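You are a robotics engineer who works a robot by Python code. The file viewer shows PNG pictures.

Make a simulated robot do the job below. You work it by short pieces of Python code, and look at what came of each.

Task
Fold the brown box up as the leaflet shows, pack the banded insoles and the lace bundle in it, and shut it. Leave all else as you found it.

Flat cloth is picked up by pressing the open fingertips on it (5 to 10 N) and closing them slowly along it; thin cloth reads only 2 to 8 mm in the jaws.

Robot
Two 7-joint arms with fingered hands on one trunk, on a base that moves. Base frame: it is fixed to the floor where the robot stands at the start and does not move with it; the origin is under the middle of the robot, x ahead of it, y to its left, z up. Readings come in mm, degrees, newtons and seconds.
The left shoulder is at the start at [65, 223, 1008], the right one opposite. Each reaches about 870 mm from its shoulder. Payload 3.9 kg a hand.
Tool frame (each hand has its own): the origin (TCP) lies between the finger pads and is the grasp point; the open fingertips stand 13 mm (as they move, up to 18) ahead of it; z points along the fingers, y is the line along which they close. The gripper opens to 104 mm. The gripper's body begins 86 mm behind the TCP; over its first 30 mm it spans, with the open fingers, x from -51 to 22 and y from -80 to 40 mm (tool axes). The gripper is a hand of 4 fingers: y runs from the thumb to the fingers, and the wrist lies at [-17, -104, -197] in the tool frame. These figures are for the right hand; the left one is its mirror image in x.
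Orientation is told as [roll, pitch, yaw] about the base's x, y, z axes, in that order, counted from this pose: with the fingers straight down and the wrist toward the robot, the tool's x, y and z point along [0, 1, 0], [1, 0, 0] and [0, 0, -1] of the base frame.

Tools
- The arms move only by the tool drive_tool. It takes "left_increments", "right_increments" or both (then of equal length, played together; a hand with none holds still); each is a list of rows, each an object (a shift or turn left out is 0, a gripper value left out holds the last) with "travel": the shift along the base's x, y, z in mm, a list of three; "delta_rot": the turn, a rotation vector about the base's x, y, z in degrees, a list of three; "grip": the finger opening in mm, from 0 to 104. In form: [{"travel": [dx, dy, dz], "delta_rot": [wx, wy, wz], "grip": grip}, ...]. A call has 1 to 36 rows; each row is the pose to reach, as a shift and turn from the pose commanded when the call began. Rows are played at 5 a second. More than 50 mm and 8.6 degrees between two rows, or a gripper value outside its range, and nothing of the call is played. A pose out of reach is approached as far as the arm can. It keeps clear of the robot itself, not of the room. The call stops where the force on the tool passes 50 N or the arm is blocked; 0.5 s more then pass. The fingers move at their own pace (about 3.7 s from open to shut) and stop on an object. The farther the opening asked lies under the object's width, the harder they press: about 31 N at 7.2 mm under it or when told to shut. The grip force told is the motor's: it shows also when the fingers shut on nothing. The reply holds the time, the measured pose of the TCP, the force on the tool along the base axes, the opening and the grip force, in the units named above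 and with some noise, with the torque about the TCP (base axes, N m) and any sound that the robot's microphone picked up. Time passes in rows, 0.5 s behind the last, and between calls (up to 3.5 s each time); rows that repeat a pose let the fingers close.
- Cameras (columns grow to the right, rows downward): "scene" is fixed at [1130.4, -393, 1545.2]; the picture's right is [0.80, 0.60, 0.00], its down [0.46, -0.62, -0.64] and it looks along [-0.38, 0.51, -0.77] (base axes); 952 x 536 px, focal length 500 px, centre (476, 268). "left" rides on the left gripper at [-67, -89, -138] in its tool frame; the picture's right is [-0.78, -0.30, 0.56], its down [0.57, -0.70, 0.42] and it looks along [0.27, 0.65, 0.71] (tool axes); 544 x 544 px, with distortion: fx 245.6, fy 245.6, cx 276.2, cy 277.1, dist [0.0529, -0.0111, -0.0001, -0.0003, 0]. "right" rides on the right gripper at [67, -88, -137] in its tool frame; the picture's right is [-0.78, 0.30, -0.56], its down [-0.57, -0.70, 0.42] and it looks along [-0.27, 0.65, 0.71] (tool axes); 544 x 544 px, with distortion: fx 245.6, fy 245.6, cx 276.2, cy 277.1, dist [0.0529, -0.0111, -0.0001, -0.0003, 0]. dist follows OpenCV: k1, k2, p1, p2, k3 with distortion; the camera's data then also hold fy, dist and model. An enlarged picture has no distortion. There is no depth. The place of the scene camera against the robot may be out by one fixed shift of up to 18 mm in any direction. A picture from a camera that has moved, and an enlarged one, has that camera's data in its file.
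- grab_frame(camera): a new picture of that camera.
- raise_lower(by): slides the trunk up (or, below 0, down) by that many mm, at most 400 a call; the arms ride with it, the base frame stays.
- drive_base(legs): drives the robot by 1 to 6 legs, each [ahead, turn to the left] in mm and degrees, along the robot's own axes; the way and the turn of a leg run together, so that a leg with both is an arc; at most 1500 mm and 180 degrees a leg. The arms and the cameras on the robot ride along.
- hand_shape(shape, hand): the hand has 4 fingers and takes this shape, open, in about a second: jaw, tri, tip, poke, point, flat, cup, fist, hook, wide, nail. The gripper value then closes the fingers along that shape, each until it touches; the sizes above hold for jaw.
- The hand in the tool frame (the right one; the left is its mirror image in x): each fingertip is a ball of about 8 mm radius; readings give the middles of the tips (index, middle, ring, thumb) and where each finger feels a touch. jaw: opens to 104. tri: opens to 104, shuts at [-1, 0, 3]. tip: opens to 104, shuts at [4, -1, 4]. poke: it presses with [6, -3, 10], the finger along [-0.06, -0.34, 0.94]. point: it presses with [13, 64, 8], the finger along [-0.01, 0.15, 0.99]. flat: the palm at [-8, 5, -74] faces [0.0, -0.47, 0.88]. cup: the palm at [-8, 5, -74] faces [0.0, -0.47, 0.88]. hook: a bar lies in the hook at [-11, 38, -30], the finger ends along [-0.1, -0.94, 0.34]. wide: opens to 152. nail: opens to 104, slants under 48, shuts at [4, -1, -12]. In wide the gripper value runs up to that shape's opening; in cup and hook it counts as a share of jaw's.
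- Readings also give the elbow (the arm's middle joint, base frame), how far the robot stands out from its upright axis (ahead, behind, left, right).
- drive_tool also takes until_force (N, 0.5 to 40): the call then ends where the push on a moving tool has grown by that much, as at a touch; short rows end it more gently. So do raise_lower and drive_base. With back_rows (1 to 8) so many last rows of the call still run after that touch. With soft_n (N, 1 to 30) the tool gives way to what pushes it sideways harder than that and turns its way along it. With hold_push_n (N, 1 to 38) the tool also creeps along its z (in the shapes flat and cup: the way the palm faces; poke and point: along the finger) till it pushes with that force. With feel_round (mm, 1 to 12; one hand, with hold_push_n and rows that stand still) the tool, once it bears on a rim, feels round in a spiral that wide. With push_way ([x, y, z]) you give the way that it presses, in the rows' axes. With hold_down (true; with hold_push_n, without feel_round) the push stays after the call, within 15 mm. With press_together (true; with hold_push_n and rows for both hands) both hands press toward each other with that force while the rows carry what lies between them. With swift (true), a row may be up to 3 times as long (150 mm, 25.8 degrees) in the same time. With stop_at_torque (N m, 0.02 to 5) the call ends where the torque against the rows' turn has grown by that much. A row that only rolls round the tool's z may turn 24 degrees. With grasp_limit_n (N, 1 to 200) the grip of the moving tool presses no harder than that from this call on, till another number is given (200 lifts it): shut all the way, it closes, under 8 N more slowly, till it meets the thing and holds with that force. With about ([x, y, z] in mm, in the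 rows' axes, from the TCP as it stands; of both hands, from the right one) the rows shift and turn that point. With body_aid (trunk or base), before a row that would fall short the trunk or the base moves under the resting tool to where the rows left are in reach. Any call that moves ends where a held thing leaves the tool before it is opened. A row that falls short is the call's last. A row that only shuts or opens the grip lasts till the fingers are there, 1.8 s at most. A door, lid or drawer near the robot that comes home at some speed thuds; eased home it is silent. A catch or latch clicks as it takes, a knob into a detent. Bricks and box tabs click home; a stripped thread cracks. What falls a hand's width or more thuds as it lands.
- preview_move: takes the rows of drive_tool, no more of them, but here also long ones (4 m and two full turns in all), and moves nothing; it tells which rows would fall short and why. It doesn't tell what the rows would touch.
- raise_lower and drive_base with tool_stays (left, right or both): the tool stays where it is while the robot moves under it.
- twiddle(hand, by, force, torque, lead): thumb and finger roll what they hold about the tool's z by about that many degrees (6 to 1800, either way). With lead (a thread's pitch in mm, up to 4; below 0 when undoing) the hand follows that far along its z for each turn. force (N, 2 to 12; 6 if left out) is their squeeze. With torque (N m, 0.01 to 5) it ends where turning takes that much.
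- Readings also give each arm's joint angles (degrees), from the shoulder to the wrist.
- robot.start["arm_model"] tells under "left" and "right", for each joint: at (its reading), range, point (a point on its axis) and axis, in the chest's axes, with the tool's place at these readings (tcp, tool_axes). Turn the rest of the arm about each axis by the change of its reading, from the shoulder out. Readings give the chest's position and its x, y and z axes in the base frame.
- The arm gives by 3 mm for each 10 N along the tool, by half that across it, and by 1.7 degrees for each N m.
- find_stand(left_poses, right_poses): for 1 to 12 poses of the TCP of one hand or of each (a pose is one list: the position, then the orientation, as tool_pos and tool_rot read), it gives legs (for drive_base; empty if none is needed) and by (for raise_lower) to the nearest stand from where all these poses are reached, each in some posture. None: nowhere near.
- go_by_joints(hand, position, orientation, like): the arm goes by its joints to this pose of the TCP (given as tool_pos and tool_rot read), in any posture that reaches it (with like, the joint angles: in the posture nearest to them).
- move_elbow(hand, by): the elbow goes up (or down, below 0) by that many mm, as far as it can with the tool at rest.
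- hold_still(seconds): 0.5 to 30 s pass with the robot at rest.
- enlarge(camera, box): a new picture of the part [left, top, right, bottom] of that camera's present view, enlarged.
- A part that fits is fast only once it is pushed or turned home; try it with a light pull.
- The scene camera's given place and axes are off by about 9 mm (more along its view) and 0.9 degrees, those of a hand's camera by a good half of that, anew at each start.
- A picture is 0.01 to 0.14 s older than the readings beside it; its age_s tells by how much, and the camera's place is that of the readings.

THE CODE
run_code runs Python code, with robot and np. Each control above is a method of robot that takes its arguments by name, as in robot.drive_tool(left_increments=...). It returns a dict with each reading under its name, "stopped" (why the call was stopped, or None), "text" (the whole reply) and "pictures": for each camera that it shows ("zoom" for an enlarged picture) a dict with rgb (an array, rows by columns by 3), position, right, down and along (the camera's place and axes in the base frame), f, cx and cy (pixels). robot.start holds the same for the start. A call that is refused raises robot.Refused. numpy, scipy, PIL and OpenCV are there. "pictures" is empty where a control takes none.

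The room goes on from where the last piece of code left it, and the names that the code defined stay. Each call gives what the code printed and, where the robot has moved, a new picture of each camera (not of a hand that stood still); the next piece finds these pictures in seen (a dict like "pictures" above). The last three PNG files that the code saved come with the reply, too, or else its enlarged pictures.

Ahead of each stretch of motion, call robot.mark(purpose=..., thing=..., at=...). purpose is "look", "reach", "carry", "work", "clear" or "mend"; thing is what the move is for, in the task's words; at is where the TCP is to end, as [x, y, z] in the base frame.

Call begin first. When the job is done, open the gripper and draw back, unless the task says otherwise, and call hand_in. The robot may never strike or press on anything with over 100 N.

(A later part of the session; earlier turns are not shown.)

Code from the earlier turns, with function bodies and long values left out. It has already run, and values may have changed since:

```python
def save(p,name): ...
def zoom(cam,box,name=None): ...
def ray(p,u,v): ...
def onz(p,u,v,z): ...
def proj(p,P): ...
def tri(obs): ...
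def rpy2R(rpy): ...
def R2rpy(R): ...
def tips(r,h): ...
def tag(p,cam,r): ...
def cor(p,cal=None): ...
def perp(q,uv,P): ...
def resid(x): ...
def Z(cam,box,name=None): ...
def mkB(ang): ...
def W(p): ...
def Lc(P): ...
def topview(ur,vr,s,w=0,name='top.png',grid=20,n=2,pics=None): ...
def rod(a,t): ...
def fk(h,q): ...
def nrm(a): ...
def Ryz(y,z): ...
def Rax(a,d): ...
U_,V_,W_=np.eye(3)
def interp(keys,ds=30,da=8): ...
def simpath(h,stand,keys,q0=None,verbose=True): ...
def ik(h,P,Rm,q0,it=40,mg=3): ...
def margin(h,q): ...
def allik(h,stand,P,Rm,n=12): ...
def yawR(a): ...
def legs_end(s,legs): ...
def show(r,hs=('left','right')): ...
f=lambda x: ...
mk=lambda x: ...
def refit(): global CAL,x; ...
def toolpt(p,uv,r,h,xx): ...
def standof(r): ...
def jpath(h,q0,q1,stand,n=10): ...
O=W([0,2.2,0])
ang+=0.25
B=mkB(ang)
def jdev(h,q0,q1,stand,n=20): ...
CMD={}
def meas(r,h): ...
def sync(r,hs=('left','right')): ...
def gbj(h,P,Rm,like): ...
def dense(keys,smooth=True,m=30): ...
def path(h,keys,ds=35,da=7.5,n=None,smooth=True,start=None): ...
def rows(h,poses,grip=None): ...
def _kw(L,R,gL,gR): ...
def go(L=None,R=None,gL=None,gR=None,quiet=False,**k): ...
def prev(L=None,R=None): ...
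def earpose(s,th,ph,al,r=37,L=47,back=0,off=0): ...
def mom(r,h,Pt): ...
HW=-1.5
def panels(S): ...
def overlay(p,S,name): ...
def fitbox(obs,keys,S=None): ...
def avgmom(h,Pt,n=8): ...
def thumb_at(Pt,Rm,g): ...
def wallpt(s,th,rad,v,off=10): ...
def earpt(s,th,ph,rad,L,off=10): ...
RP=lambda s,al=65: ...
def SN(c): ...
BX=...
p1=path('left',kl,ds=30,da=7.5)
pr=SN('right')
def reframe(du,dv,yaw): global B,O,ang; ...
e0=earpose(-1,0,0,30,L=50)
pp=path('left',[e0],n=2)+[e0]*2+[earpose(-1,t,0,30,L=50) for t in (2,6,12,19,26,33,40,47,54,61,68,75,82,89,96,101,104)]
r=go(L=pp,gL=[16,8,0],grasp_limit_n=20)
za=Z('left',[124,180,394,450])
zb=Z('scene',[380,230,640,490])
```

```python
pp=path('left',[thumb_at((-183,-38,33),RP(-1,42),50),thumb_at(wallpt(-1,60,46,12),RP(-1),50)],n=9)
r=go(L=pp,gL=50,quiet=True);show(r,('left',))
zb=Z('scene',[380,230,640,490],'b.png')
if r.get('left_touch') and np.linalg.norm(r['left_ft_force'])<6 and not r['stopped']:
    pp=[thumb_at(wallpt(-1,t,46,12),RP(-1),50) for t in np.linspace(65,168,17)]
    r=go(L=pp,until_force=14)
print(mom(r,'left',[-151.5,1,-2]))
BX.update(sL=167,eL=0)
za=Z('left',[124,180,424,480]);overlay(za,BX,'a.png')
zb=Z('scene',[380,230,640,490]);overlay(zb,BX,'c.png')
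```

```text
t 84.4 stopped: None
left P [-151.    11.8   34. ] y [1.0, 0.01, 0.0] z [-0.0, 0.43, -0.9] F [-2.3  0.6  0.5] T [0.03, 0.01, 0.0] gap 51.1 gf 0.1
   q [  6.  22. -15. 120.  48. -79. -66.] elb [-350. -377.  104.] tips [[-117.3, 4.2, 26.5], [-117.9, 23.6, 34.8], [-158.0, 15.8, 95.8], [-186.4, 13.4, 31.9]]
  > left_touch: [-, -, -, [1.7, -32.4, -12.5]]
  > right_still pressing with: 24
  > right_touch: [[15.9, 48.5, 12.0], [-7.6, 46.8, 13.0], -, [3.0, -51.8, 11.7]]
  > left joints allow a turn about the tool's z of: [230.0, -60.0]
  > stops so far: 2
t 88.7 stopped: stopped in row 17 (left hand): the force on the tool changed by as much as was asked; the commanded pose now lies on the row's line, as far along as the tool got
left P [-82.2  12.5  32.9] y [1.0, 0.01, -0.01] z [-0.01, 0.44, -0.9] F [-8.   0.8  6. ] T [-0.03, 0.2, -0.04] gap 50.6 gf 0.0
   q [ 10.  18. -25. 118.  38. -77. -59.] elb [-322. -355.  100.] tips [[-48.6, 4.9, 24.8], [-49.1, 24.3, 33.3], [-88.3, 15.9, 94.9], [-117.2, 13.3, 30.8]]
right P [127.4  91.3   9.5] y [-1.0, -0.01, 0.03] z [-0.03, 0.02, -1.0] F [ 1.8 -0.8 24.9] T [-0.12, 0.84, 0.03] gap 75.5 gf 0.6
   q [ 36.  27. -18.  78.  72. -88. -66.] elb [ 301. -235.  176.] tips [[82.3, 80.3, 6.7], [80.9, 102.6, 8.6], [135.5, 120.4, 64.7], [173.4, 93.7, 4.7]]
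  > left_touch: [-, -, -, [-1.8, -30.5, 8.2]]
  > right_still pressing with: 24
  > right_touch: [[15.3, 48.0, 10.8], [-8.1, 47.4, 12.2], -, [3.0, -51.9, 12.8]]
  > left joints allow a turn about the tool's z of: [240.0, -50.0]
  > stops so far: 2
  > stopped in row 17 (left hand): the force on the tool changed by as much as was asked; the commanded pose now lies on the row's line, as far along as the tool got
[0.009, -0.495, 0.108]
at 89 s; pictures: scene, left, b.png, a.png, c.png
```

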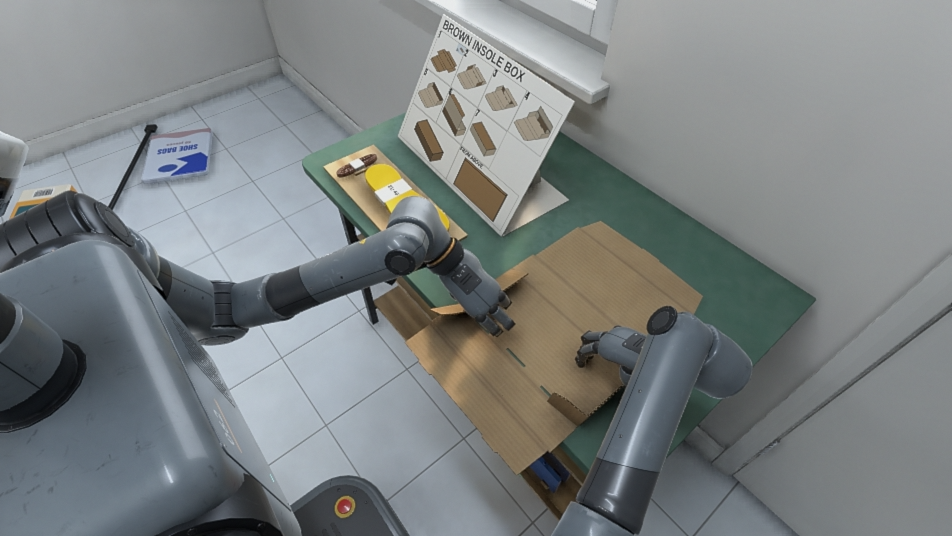

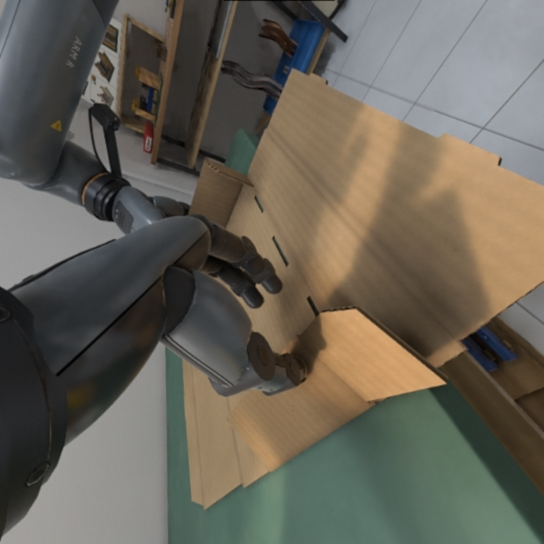

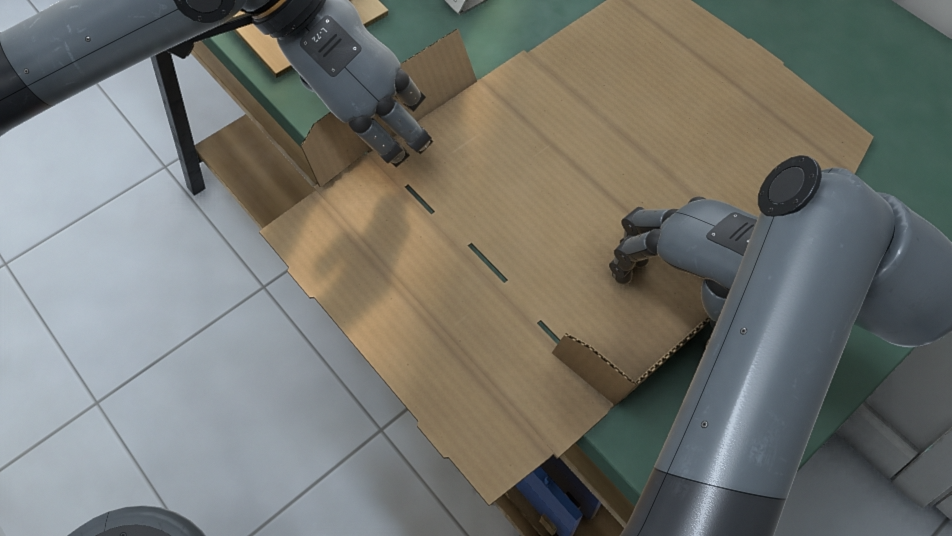

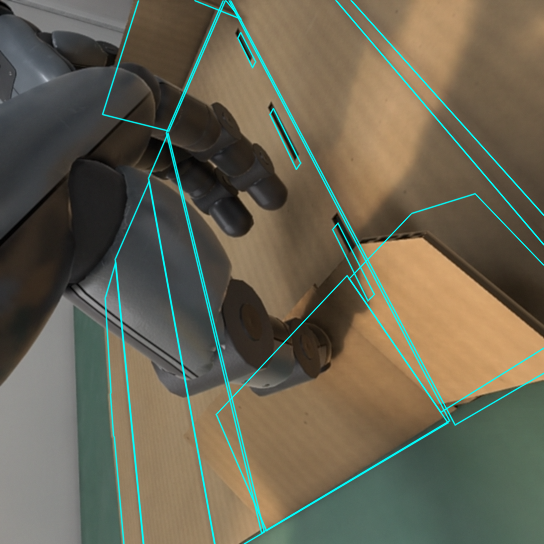

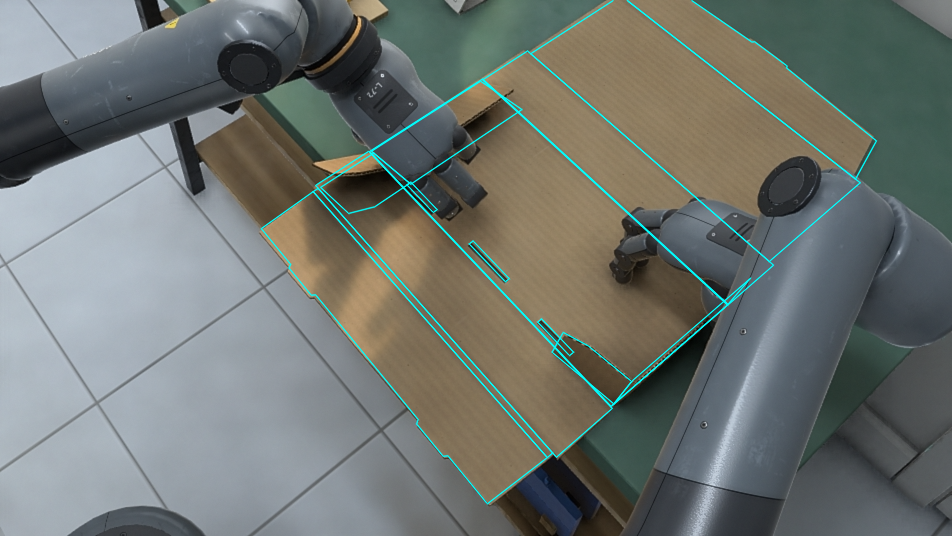

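```python
pl=SN('left');BX.update(sL=146,eL=-20)
BX=fitbox([(zb,'sideL',2,(513,90)),(zb,'earL',4,(313,164)),(pl,'earL',4,(445,381)),(pl,'earL',3,(357,307))],['sL','eL'])
e=BX['eL']-4
pts_=[wallpt(-1,t,46,12) for t in(140,126,110,94,78)]+[wallpt(-1,65,45,4),earpt(-1,61,e,44,14),earpt(-1,61,e,43,32),earpt(-1,61,e,42,44)]
pp=[thumb_at(P,RP(-1),50) for P in pts_];print(np.round(pts_))
robot.mark(purpose='reach',thing='left ear of the brown box',at=W(pp[-1][0]).tolist())
r=go(L=pp)
BX.update(sL=69)
za=Z('left',[124,180,424,480]);overlay(za,BX,'a.png')
zb=Z('scene',[380,230,560,370]);overlay(zb,BX,'c.png')
```

```text
{'sL': 148.2, 'eL': -18.9} res [5.  2.5 2.  2.1 1.  2.6 3.1 1.4]
[[-123.   12.   36.]
 [-133.   12.   42.]
 [-145.   12.   45.]
 [-158.   12.   45.]
 [-171.   12.   41.]
 [-180.    4.   35.]
 [-186.   -8.   30.]
 [-191.  -25.   26.]
 [-195.  -36.   22.]]
t 90.9 stopped: None
left P [-159.2  -38.1   22.2] y [1.0, -0.01, 0.01] z [0.01, 0.42, -0.91] F [ 0.   0.3 -0.2] T [0.0, 0.02, 0.03] gap 49.7 gf 0.0
   q [ -3.  24. -15. 128.  48. -79. -67.] elb [-361. -424.  101.] tips [[-125.5, -46.2, 15.0], [-125.9, -26.7, 23.0], [-166.5, -33.2, 83.9], [-192.0, -36.7, 19.3]]
right P [127.2  91.5   9.5] y [-1.0, -0.01, 0.03] z [-0.03, 0.02, -1.0] F [ 0.8 -2.  24.5] T [-0.07, 0.77, 0.09] gap 74.9 gf 0.0
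   q [ 36.  27. -18.  78.  72. -88. -66.] elb [ 301. -235.  176.] tips [[82.2, 80.4, 6.7], [80.7, 102.7, 8.6], [135.3, 120.6, 64.7], [173.3, 92.2, 5.8]]
  > right_still pressing with: 24
  > right_touch: [[16.0, 48.3, 12.5], [-7.4, 46.2, 12.1], -, [4.0, -53.0, 11.9]]
  > left joints allow a turn about the tool's z of: [230.0, -60.0]
  > stops so far: 2
at 91 s; pictures: scene, left, a.png, c.png
```

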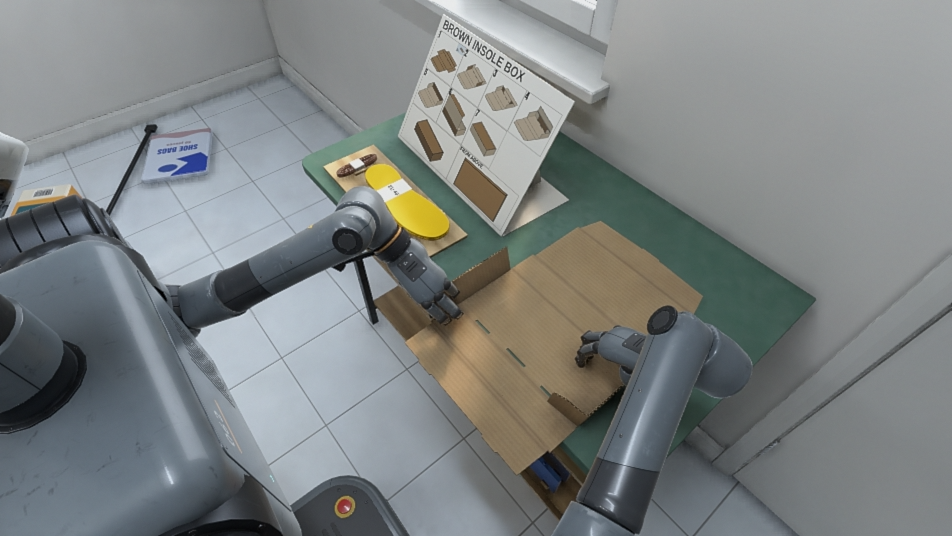

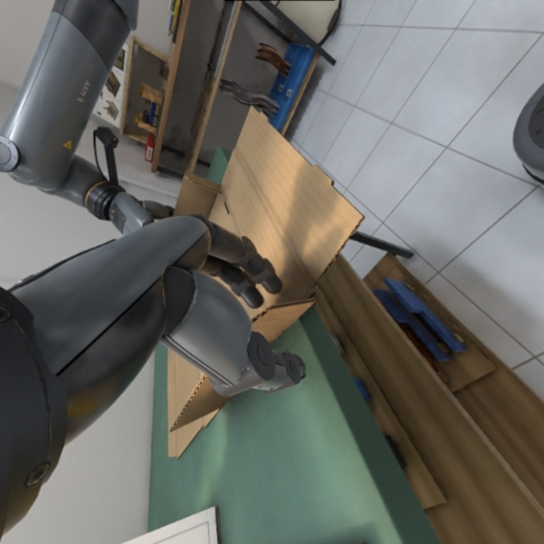

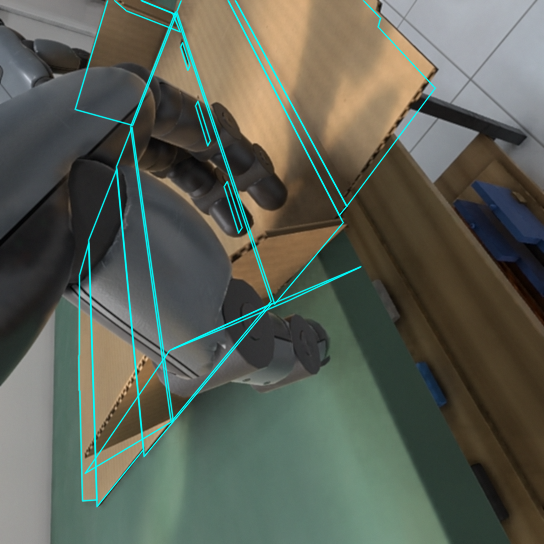

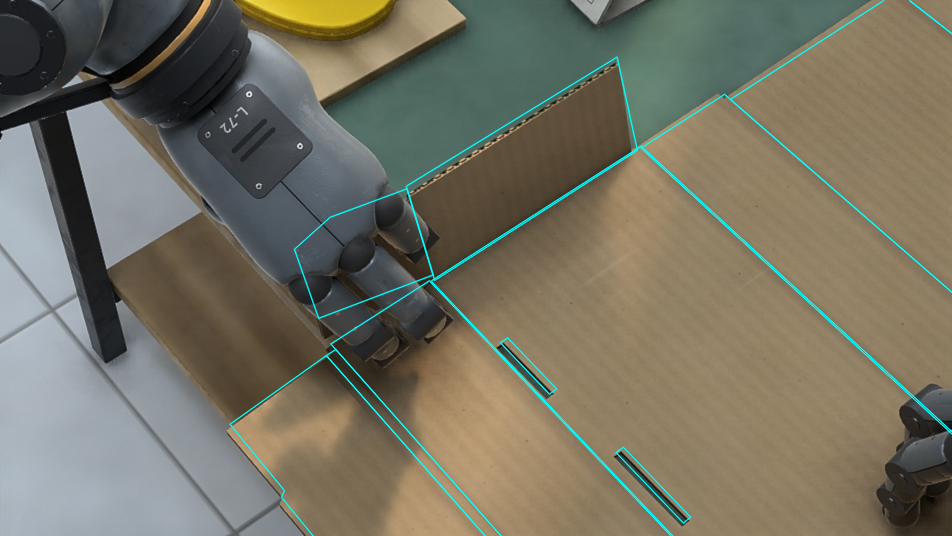

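```python
reframe(0,-1,0.5);sync(r,('left',))
sched=[(66,-10,41),(71,2,40),(74,14,38),(76,28,35),(77,43,33),(77,58,31),(76,74,30),(75,90,29),(73,104,28),(72,117,28),(70,129,28),(69,140,28),(68,149,28),(67,155,28),(67,159,28)]
pp=[thumb_at(earpt(-1,t,ph,rd,45),RP(-1),50) for t,ph,rd in sched]
robot.mark(purpose='work',thing='fold in the left ear of the brown box',at=W(pp[-1][0]).tolist())
r=go(L=pp)
BX.update(sL=67,eL=158)
za=Z('left',[124,180,424,480]);overlay(za,BX,'a.png')
zb=Z('scene',[380,230,640,490]);overlay(zb,BX,'c.png')
```

```text
t 94.2 stopped: None
left P [-105.2   38.9   37.3] y [1.0, 0.0, 0.0] z [-0.0, 0.42, -0.91] F [-0.4 -0.7 -0.3] T [0.01, 0.01, -0.01] gap 50.3 gf 0.0
   q [ 13.  19. -20. 114.  44. -78. -62.] elb [-329. -334.  107.] tips [[-71.6, 31.0, 29.8], [-72.0, 50.5, 37.9], [-112.0, 43.5, 99.1], [-138.4, 40.2, 35.4]]
right P [128.1  91.4   9.5] y [-1.0, -0.01, 0.03] z [-0.03, 0.02, -1.0] F [ 1.5 -1.7 25.8] T [-0.04, 0.77, 0.08] gap 75.1 gf 0.3
   q [ 36.  27. -18.  78.  72. -88. -66.] elb [ 299. -236.  176.] tips [[83.0, 80.7, 6.7], [81.7, 103.0, 8.6], [136.4, 120.5, 64.7], [174.2, 91.7, 5.8]]
  > left_touch: [-, -, -, [1.8, -40.4, 7.3]]
  > right_still pressing with: 24
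  > right_touch: [[16.2, 47.8, 12.1], [-7.8, 46.8, 12.4], -, [3.9, -52.6, 12.0]]
  > left joints allow a turn about the tool's z of: [230.0, -50.0]
  > stops so far: 2
at 94 s; pictures: scene, left, a.png, c.png
```

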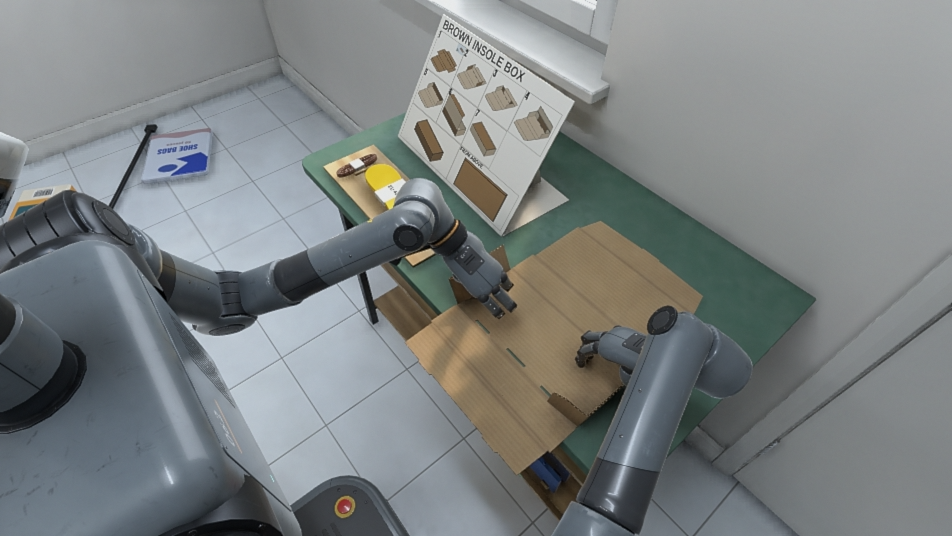

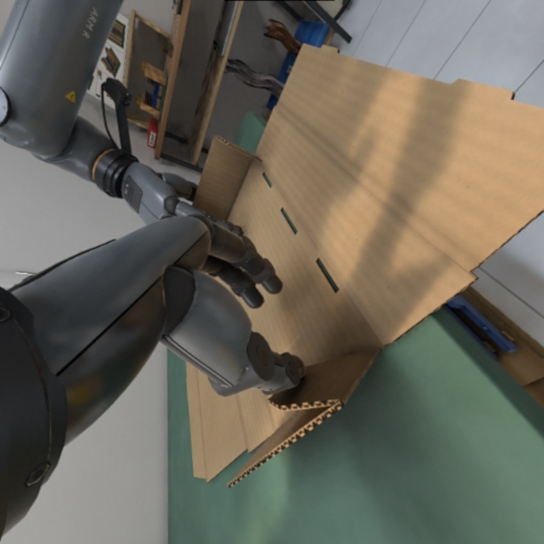

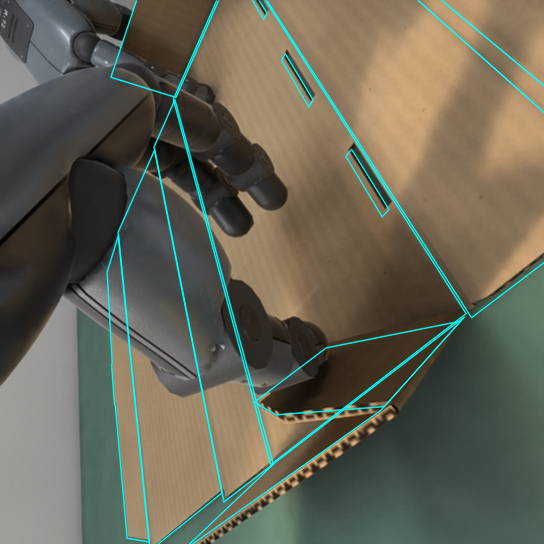

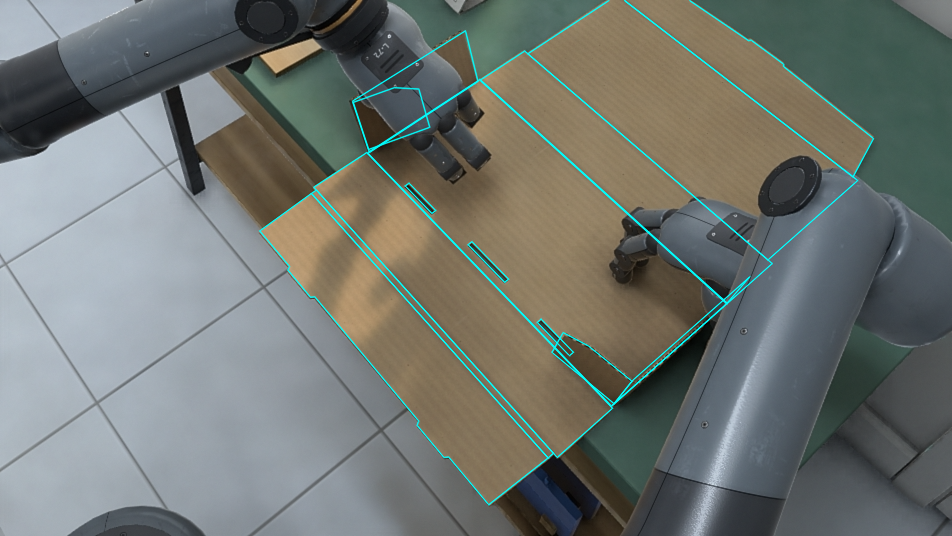

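```python
def RL(al,rho=0,yaw=0):
    R_=RP(-1,al);return Rax(W_,yaw)@R_@Rax([1,0,0],-rho)
print(RL(90,25)[:,1],RL(90,25)[:,2],RL(90,0,90)[:,1])
def fing_at(Pt,Rm,g,xx=11): return np.array(Pt,float)-Rm@np.array([xx,g/2+7.7,4.0]),Rm
def frontpt(u,f,rad,off=10): return np.array([u,-1.5,HW])+Rax(U_,-f)@np.array([0,-rad,-off])
def innerpt(u,psi,rad,off=10,f=90):
    h2=np.array([0,-59.2,0])+Rax(U_,-psi/2)@np.array([0,-5.5,0])
    return np.array([u,-1.5,HW])+Rax(U_,-f)@(h2+Rax(U_,-psi)@np.array([0,-rad,-off]))
UF=-80
keys=[thumb_at(earpt(-1,t,ph,30,L),RP(-1),50) for t,ph,L in[(67,138,46),(67,110,47),(67,80,48)]]
keys+=[fing_at((-50,-70,55),RL(52),60),fing_at((-70,-132,42),RL(40),80),fing_at((UF,-146,0),RL(32),100),fing_at((UF,-130,-26),RL(30),104),fing_at((UF,-109,-26),RL(30),104)]
pA=path('left',keys,ds=28,da=7);print(len(pA))
pB=[fing_at(frontpt(UF,f,107),RL(30+15*max(0,f)/90,0),104) for f in (-5,0,6,13,20,27,34,41,48,55,62,69,76,82,87,90)]
pC=[fing_at(innerpt(UF,ps,43),RL(al,rho),g,xx) for ps,al,rho,g,xx in[(25,55,12,104,11),(55,72,25,104,11),(80,86,24,72,8)]]
pD=[fing_at(innerpt(UF,ps,40),RL(90,rho,yw),g,0) for ps,rho,yw,g in[(98,12,0,70),(100,10,40,90),(102,10,90,48),(175,0,90,12)]]
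prev(L=pA+pB[::2]+pC+pD)
```

```text
[ 0.9 -0.   0.4] [ 0.4  0.  -0.9] [0. 1. 0.]
12
every row is in reach
left fingertips at the last pose, as now bent (base frame): [[895.0, 32.0, 782.0], [874.0, 38.0, 782.0], [846.0, 4.0, 840.0], [869.0, -30.0, 783.0]]
at 94 s; pictures: scene
```

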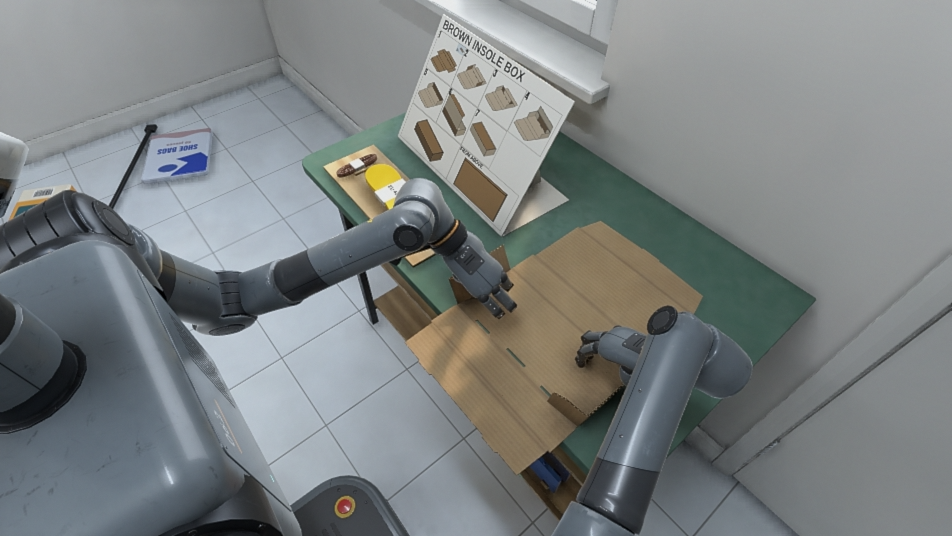

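```python
pA=path('left',keys,ds=22,da=7,n=18)
robot.mark(purpose='reach',thing='front wall of the brown box',at=W(pA[-1][0]).tolist())
r=go(L=pA,gL=[50]*6+[104],quiet=True);show(r,('left',))
pr=SN('right');BX.update(sL=67,eL=80,sR=84,eR=82);overlay(pr,BX,'a.png')
if not r['stopped'] and np.linalg.norm(r['left_ft_force'])<4:
    robot.mark(purpose='work',thing='fold up the front wall of the brown box',at=W(pB[-1][0]).tolist())
    r=go(L=pB[:9])
print(mom(r,'left',[0,-1.5,-1.5]))
BX.update(f=46,f1=1,f2=1)
pr=SN('right');overlay(pr,BX,'b.png')
zb=Z('scene',[380,230,640,490]);overlay(zb,BX,'c.png')
```

```text
t 99.0 stopped: None
left P [-138.5 -117.1  -36. ] y [1.0, 0.0, 0.0] z [-0.0, 0.86, -0.5] F [-0.4  0.2  0. ] T [-0.02, -0.04, 0.0] gap 102.9 gf 0.1
   q [-27.  47. -40. 121. -38.  -6. -16.] elb [-446. -536.  178.] tips [[-81.0, -120.2, -47.9], [-78.7, -108.2, -27.8], [-145.3, -148.7, 17.3], [-198.7, -116.6, -36.3]]
  > right_still pressing with: 24
  > right_touch: [[15.8, 48.7, 12.3], [-8.0, 47.1, 11.9], -, [3.6, -52.4, 12.6]]
  > left joints allow a turn about the tool's z of: [200.0, -60.0]
  > stops so far: 2
t 101.2 stopped: None
left P [-139.5  -91.3   65. ] y [1.0, -0.0, -0.01] z [-0.0, 0.79, -0.62] F [ 0.5 -1.  -2.7] T [-0.08, 0.14, -0.09] gap 102.4 gf 0.0
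   q [ -5.  73. -48. 142. -12. -25.  -8.] elb [-522. -425.  264.] tips [[-82.2, -96.3, 53.2], [-79.6, -81.7, 71.4], [-145.9, -115.3, 122.2], [-199.7, -90.5, 65.1]]
right P [128.2  91.5   9.5] y [-1.0, -0.0, 0.03] z [-0.03, 0.02, -1.0] F [ 1.2 -2.3 24.4] T [-0.04, 0.8, 0.05] gap 75.4 gf 0.4
   q [ 36.  27. -18.  78.  72. -88. -66.] elb [ 299. -236.  176.] tips [[83.0, 80.9, 6.7], [81.1, 102.0, 8.4], [136.5, 120.6, 64.7], [174.3, 91.7, 5.8]]
  > left_touch: [-, [16.1, 61.4, 10.7], -, -]
  > right_still pressing with: 24
  > right_touch: [[16.0, 48.9, 11.8], [-7.9, 46.0, 12.6], -, [4.7, -52.6, 11.9]]
  > left joints allow a turn about the tool's z of: [10.0, -70.0]
  > stops so far: 2
[0.235, -0.21, 0.094]
at 101 s; pictures: scene, left, a.png, b.png, c.png
```

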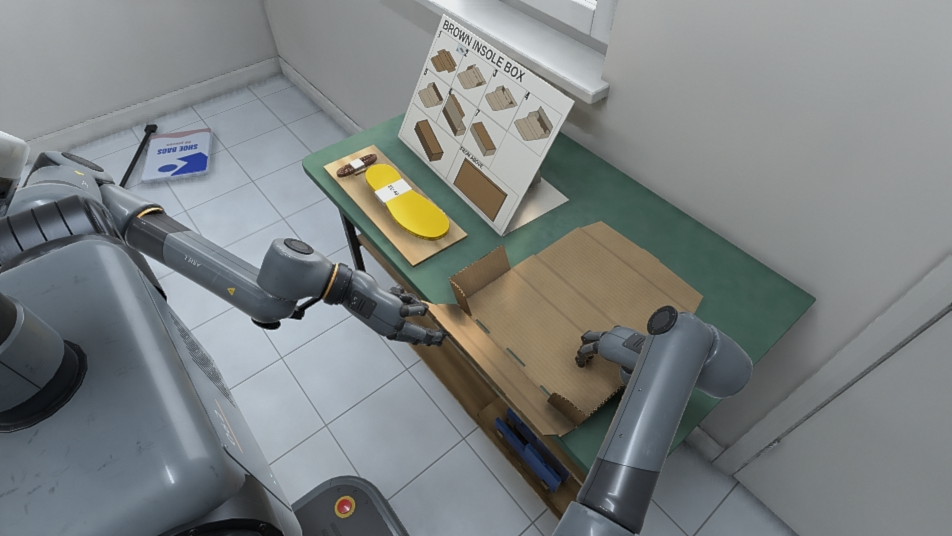

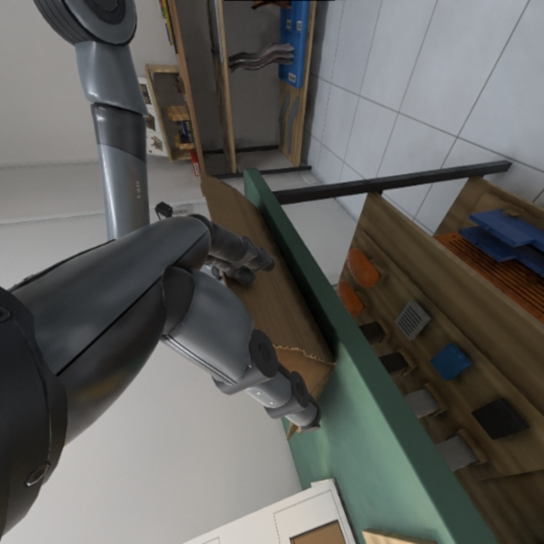

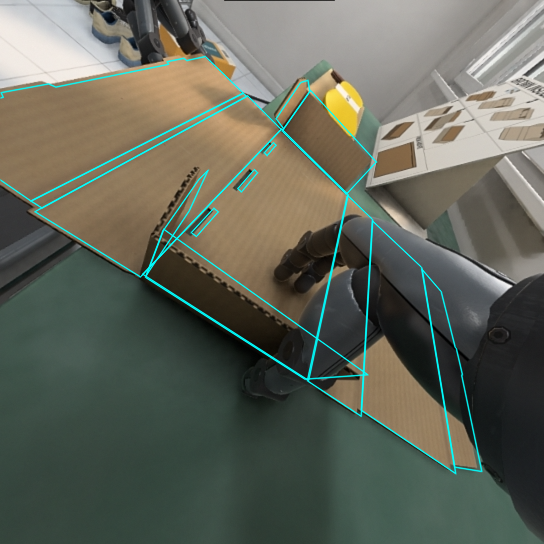

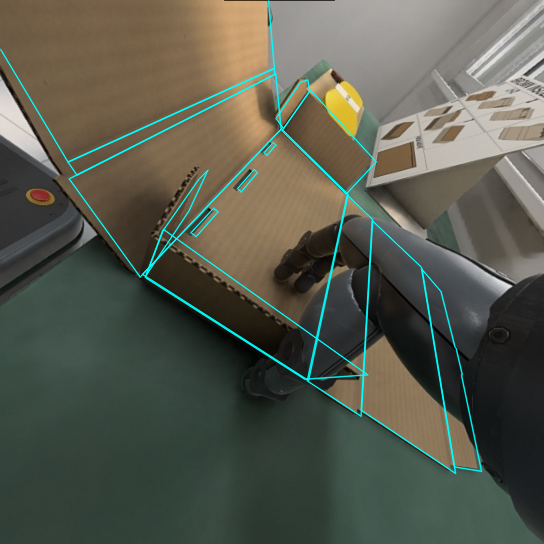

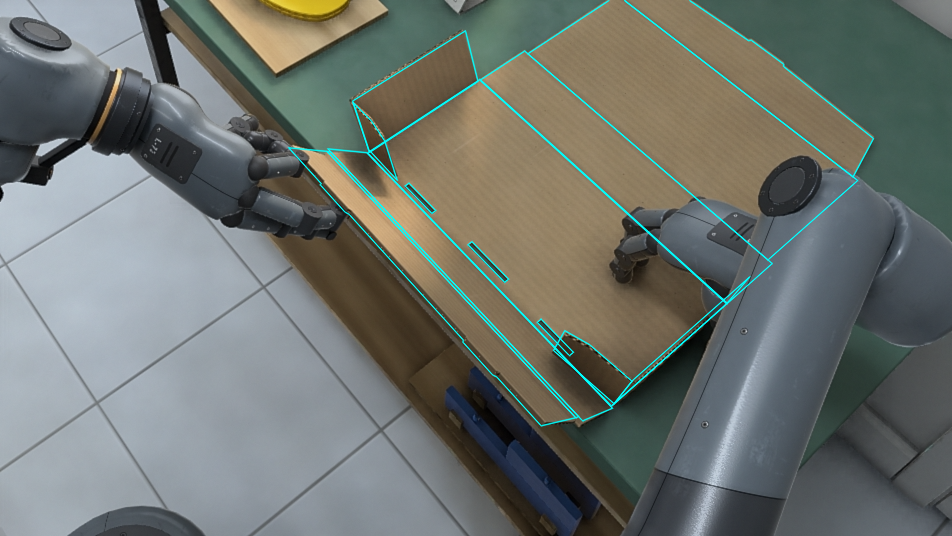

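```python
pB2=pB[9:-2]+[fing_at(frontpt(UF,f,107),RL(46,0),104) for f in (88,93,96)]
pv=robot.preview_move(**_kw(pB2+pC+pD,None,None,None));print(pv['text'])
if 'every row is in reach' in pv['text']:
    r=go(L=pB2)
    print(mom(r,'left',[0,-1.5,-1.5]))
    BX.update(f=88,f1=8,f2=8,eL=90,eR=90)
    pr=SN('right');overlay(pr,BX,'b.png')
    zb=Z('scene',[400,220,640,430]);overlay(zb,BX,'c.png')
```

```text
every row is in reach
left fingertips at the last pose, as now bent (base frame): [[903.0, 55.0, 783.0], [881.0, 64.0, 782.0], [846.0, 4.0, 840.0], [862.0, -55.0, 785.0]]
t 103.1 stopped: None
left P [-139.9  -12.1  101.6] y [1.0, -0.0, -0.0] z [-0.0, 0.69, -0.72] F [-0.4 -2.1  0.3] T [0.02, 0.01, -0.17] gap 102.5 gf 0.0
   q [ 27.  80. -57. 138.  25. -27. -14.] elb [-522. -334.  320.] tips [[-82.6, -18.6, 90.8], [-80.1, -1.6, 106.8], [-146.5, -28.0, 161.5], [-200.1, -11.4, 101.4]]
right P [129.1  93.3  11.3] y [-1.0, -0.0, 0.03] z [-0.03, 0.02, -1.0] F [-0.3  0.5 22.7] T [-0.03, 0.7, -0.05] gap 75.6 gf 0.4
   q [ 36.  27. -18.  78.  72. -88. -66.] elb [ 299. -236.  176.] tips [[83.9, 82.8, 8.5], [82.0, 103.9, 10.2], [137.5, 122.3, 66.5], [175.2, 93.3, 7.6]]
  > left_touch: [-, [15.7, 62.9, 13.5], -, -]
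  > right_still pressing with: 24
  > right_touch: [[15.6, 48.4, 11.5], [-8.3, 45.9, 12.0], -, [3.9, -53.3, 11.9]]
  > left joints allow a turn about the tool's z of: [240.0, -80.0]
  > stops so far: 2
[0.226, 0.014, 0.114]
at 103 s; pictures: scene, left, b.png, c.png
```

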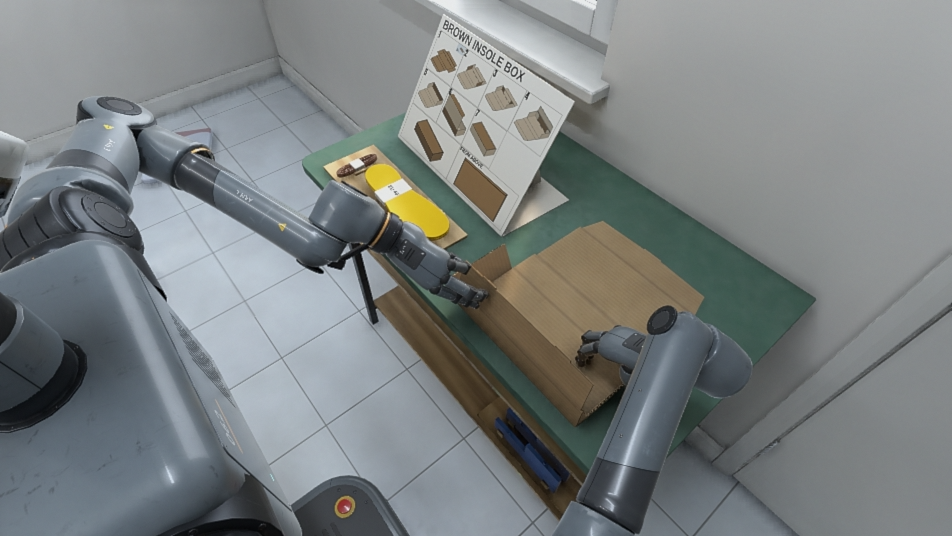

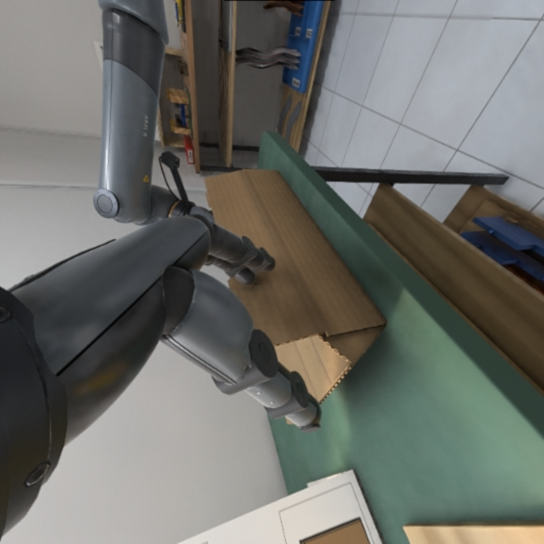

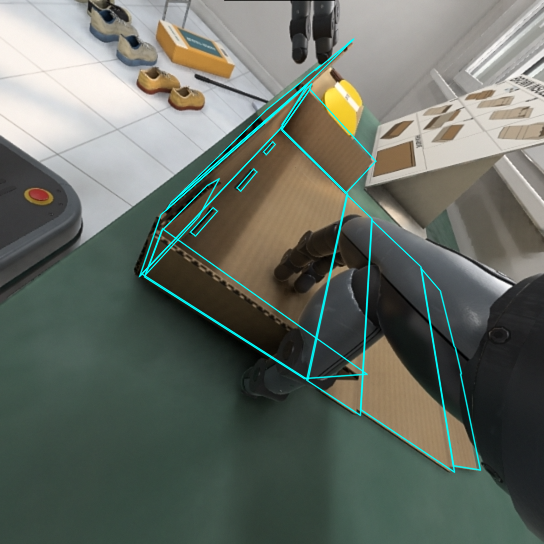

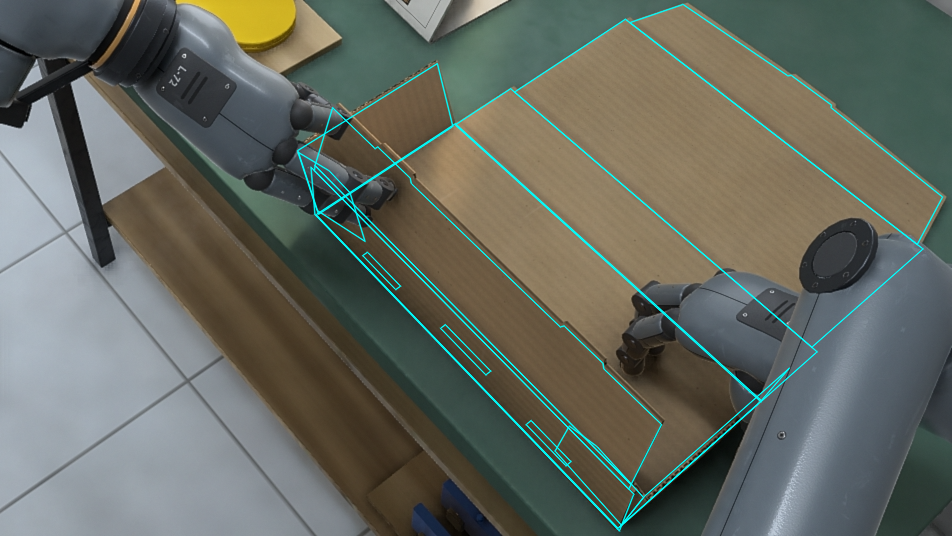

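```python
za=Z('right',[110,160,260,310],'a.png');zl_=Z('left',[270,280,410,420],'b.png');zb=Z('scene',[550,370,640,440],'c.png')
```

```text
at 103 s; pictures: a.png, b.png, c.png
```

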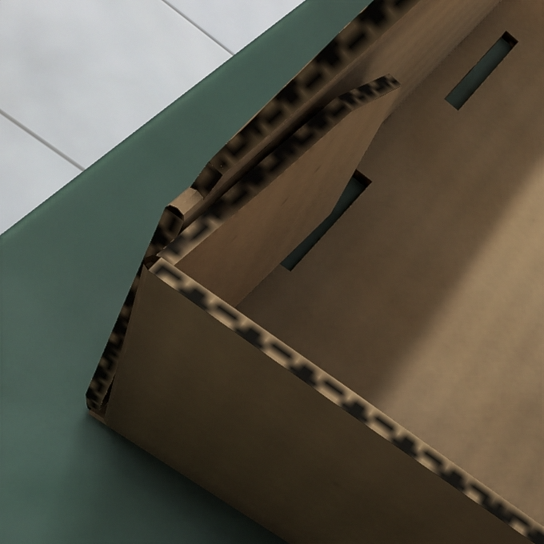

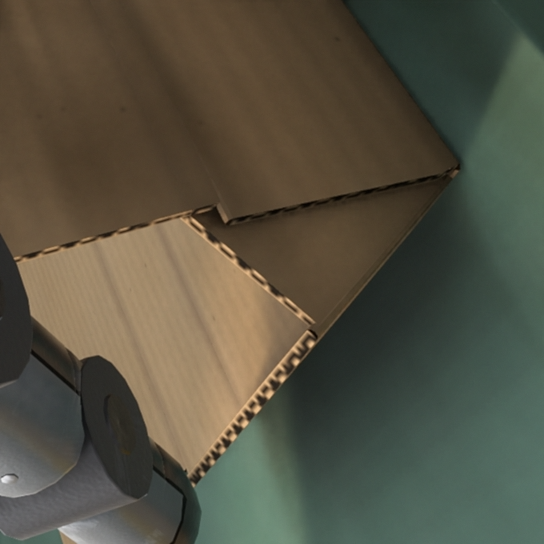

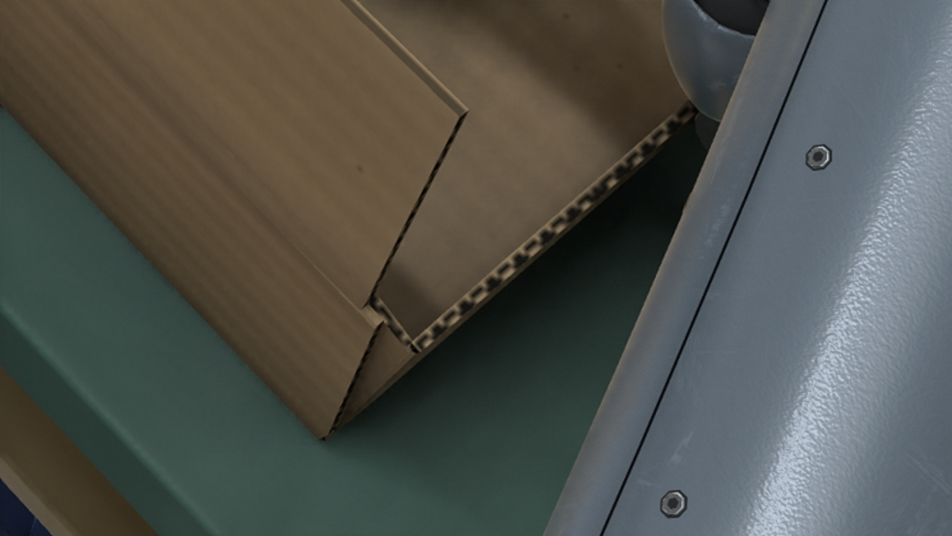

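```python
robot.mark(purpose='work',thing='hold the side walls upright and roll the inner front wall over the ears',at=W(pD[-1][0]).tolist())
P0,R0_=CMD['right']
tgR=(P0+[-3,0,1.2],Rax(V_,-1.5)@R0_)
r=go(R=[tgR]*3,gR=74,hold_push_n=24,hold_down=True,quiet=True);show(r,('right',))
pp=path('left',pC[:2],ds=9,da=4.5);print(len(pp))
r=go(L=pp)
BX.update(f=90,f1=30,f2=28,sR=89)
pr=SN('right');overlay(pr,BX,'b.png')
za=Z('left',[150,200,450,500]);overlay(za,BX,'a.png')
zb=Z('scene',[400,220,640,430]);overlay(zb,BX,'c.png')
```

```text
t 104.2 stopped: None
right P [123.8  94.1  11.4] y [-1.0, 0.0, 0.01] z [-0.01, 0.01, -1.0] F [ 1.5  0.1 25.8] T [-0.15, 1.09, -0.01] gap 67.2 gf 0.5
   q [ 36.  27. -19.  79.  71. -88. -64.] elb [ 297. -234.  175.] tips [[81.4, 82.8, 7.9], [80.6, 105.0, 9.1], [130.2, 122.9, 70.7], [165.6, 94.2, 8.4]]
  > left_mean force: [-0.52, -2.05, -0.32]
  > left_touch: [-, [15.8, 63.3, 12.1], -, -]
  > right_mean force: [1.11, 1.17, 24.7]
  > right_still pressing with: 24
  > right_touch: [[15.2, 45.2, 11.6], [-8.4, 43.0, 11.3], -, -]
  > right joints allow a turn about the tool's z of: [200.0, -70.0]
  > stops so far: 2
10
t 105.3 stopped: stopped in row 1 (right hand): the held thing left the tool; the commanded pose is now the measured one
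left P [-138.7  -10.   101.5] y [1.0, -0.02, 0.01] z [0.03, 0.68, -0.73] F [-0.  -2.  -0.2] T [-0.04, 0.02, -0.13] gap 102.3 gf 0.0
   q [ 28.  81. -58. 138.  28. -25. -15.] elb [-526. -332.  323.] tips [[-81.3, -18.0, 91.8], [-79.5, -1.0, 106.9], [-146.7, -24.9, 161.5], [-198.8, -8.0, 100.3]]
right P [126.6  92.7  11.5] y [-1.0, 0.0, 0.01] z [-0.01, 0.01, -1.0] F [ 2.9  0.5 24. ] T [0.02, 1.12, -0.02] gap 73.5 gf 0.0
   q [ 36.  27. -19.  79.  71. -88. -65.] elb [ 299. -236.  178.] tips [[82.5, 82.0, 7.6], [82.2, 103.1, 9.1], [135.1, 121.6, 66.5], [172.8, 92.7, 8.2]]
  > left_touch: [-, [16.2, 62.4, 12.0], -, -]
  > right_still pressing with: 24
  > right_touch: [[15.5, 47.0, 11.9], [-8.5, 45.0, 12.5], -, -]
  > left joints allow a turn about the tool's z of: [240.0, -80.0]
  > stops so far: 2
  > stopped in row 1 (right hand): the held thing left the tool; the commanded pose is now the measured one
at 106 s; pictures: scene, b.png, a.png, c.png
```

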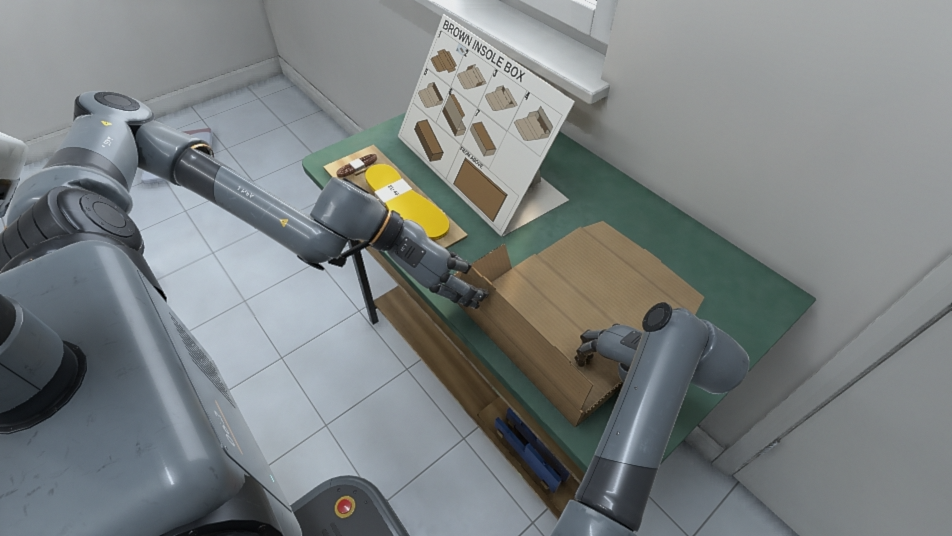

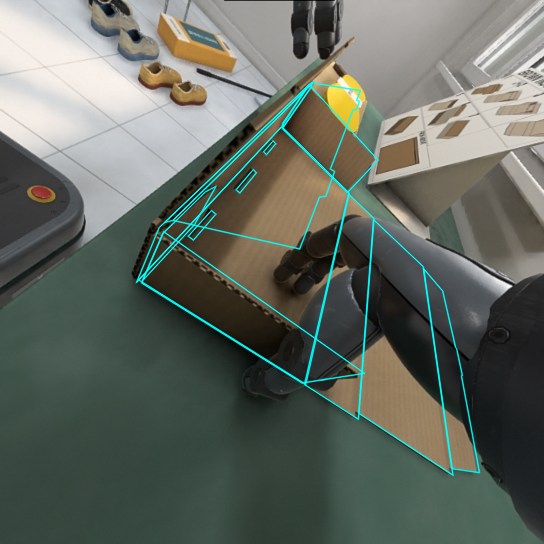

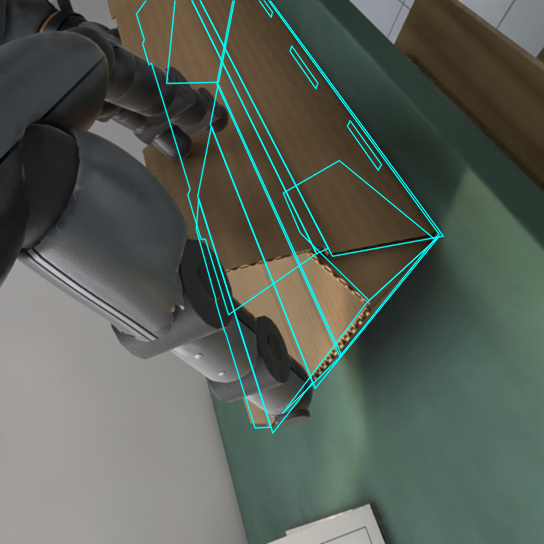

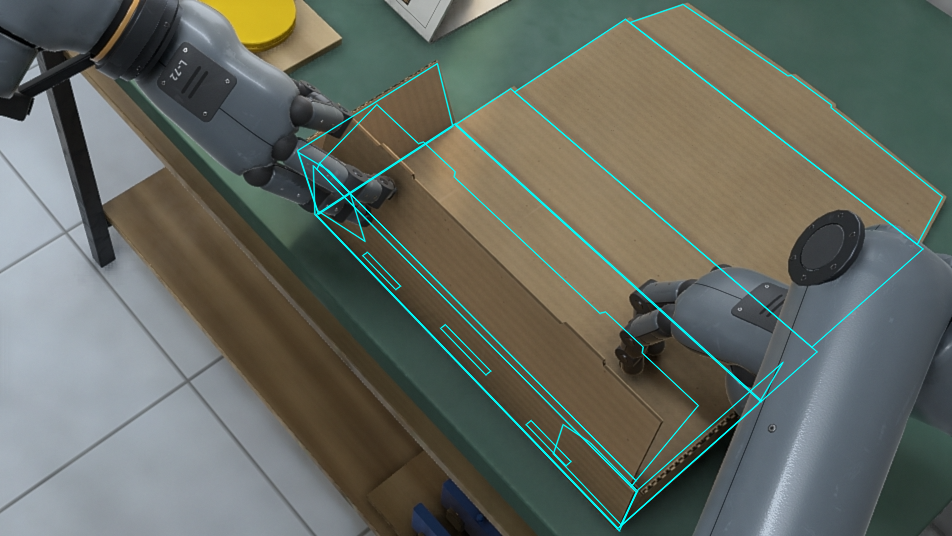

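```python
sync(r)
P0,R0_=CMD['right']
r=go(R=[(P0+[-2,0,0],R0_)]+[(P0+[-4,0,0],R0_)]*2,gR=66,hold_push_n=24,hold_down=True,quiet=True);show(r,('right',))
pp=path('left',pC[:2],ds=9,da=4.5);print(len(pp))
r=go(L=pp)
BX.update(f=90,f1=30,f2=28,sR=88)
pr=SN('right');overlay(pr,BX,'b.png')
za=Z('left',[150,200,450,500],'a.png')
zb=Z('scene',[400,220,640,430]);overlay(zb,BX,'c.png')
```

```text
t 106.7 stopped: None
right P [122.6  92.9  12.2] y [-1.0, 0.0, 0.0] z [-0.0, 0.01, -1.0] F [ 4.1 -0.5 25.5] T [-0.25, 1.03, 0.03] gap 64.3 gf 0.0
   q [ 36.  26. -19.  78.  71. -88. -64.] elb [ 295. -234.  178.] tips [[82.3, 83.2, 8.3], [84.2, 104.0, 8.6], [130.6, 122.6, 66.8], [165.4, 92.4, 9.9]]
  > left_touch: [-, [15.8, 63.0, 12.3], -, -]
  > right_still pressing with: 24
  > right_touch: [[15.2, 43.6, 11.8], [-8.8, 36.9, 12.2], -, -]
  > right joints allow a turn about the tool's z of: [170.0, -70.0]
  > stops so far: 2
9
t 109.2 stopped: None
left P [-135.9   24.6   72.9] y [0.9, -0.14, 0.4] z [0.43, 0.28, -0.86] F [-1.6 -6.4  2.8] T [0.12, -0.19, -0.34] gap 102.2 gf 0.0
   q [ 46.  72. -58. 106. 139. -39. -94.] elb [-494. -269.  326.] tips [[-82.9, 5.8, 89.6], [-79.6, 27.0, 98.5], [-164.9, 39.2, 126.2], [-190.0, 33.7, 48.1]]
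right P [122.7  93.1  11.8] y [-1.0, 0.0, 0.01] z [-0.01, 0.02, -1.0] F [ 3.5  2.9 23.9] T [0.06, 0.91, -0.21] gap 65.6 gf 0.0
   q [ 36.  26. -19.  79.  70. -88. -64.] elb [ 295. -234.  179.] tips [[81.9, 82.1, 7.3], [82.4, 105.0, 8.3], [130.8, 122.5, 66.6], [164.5, 93.4, 8.3]]
  > left_touch: [-, [16.5, 65.5, 11.6], -, -]
  > right_still pressing with: 24
  > right_touch: [[15.4, 43.7, 11.8], [-8.3, 40.6, 11.9], -, -]
  > left joints allow a turn about the tool's z of: [160.0, -70.0]
  > stops so far: 2
at 109 s; pictures: scene, right, left, b.png, a.png, c.png
```

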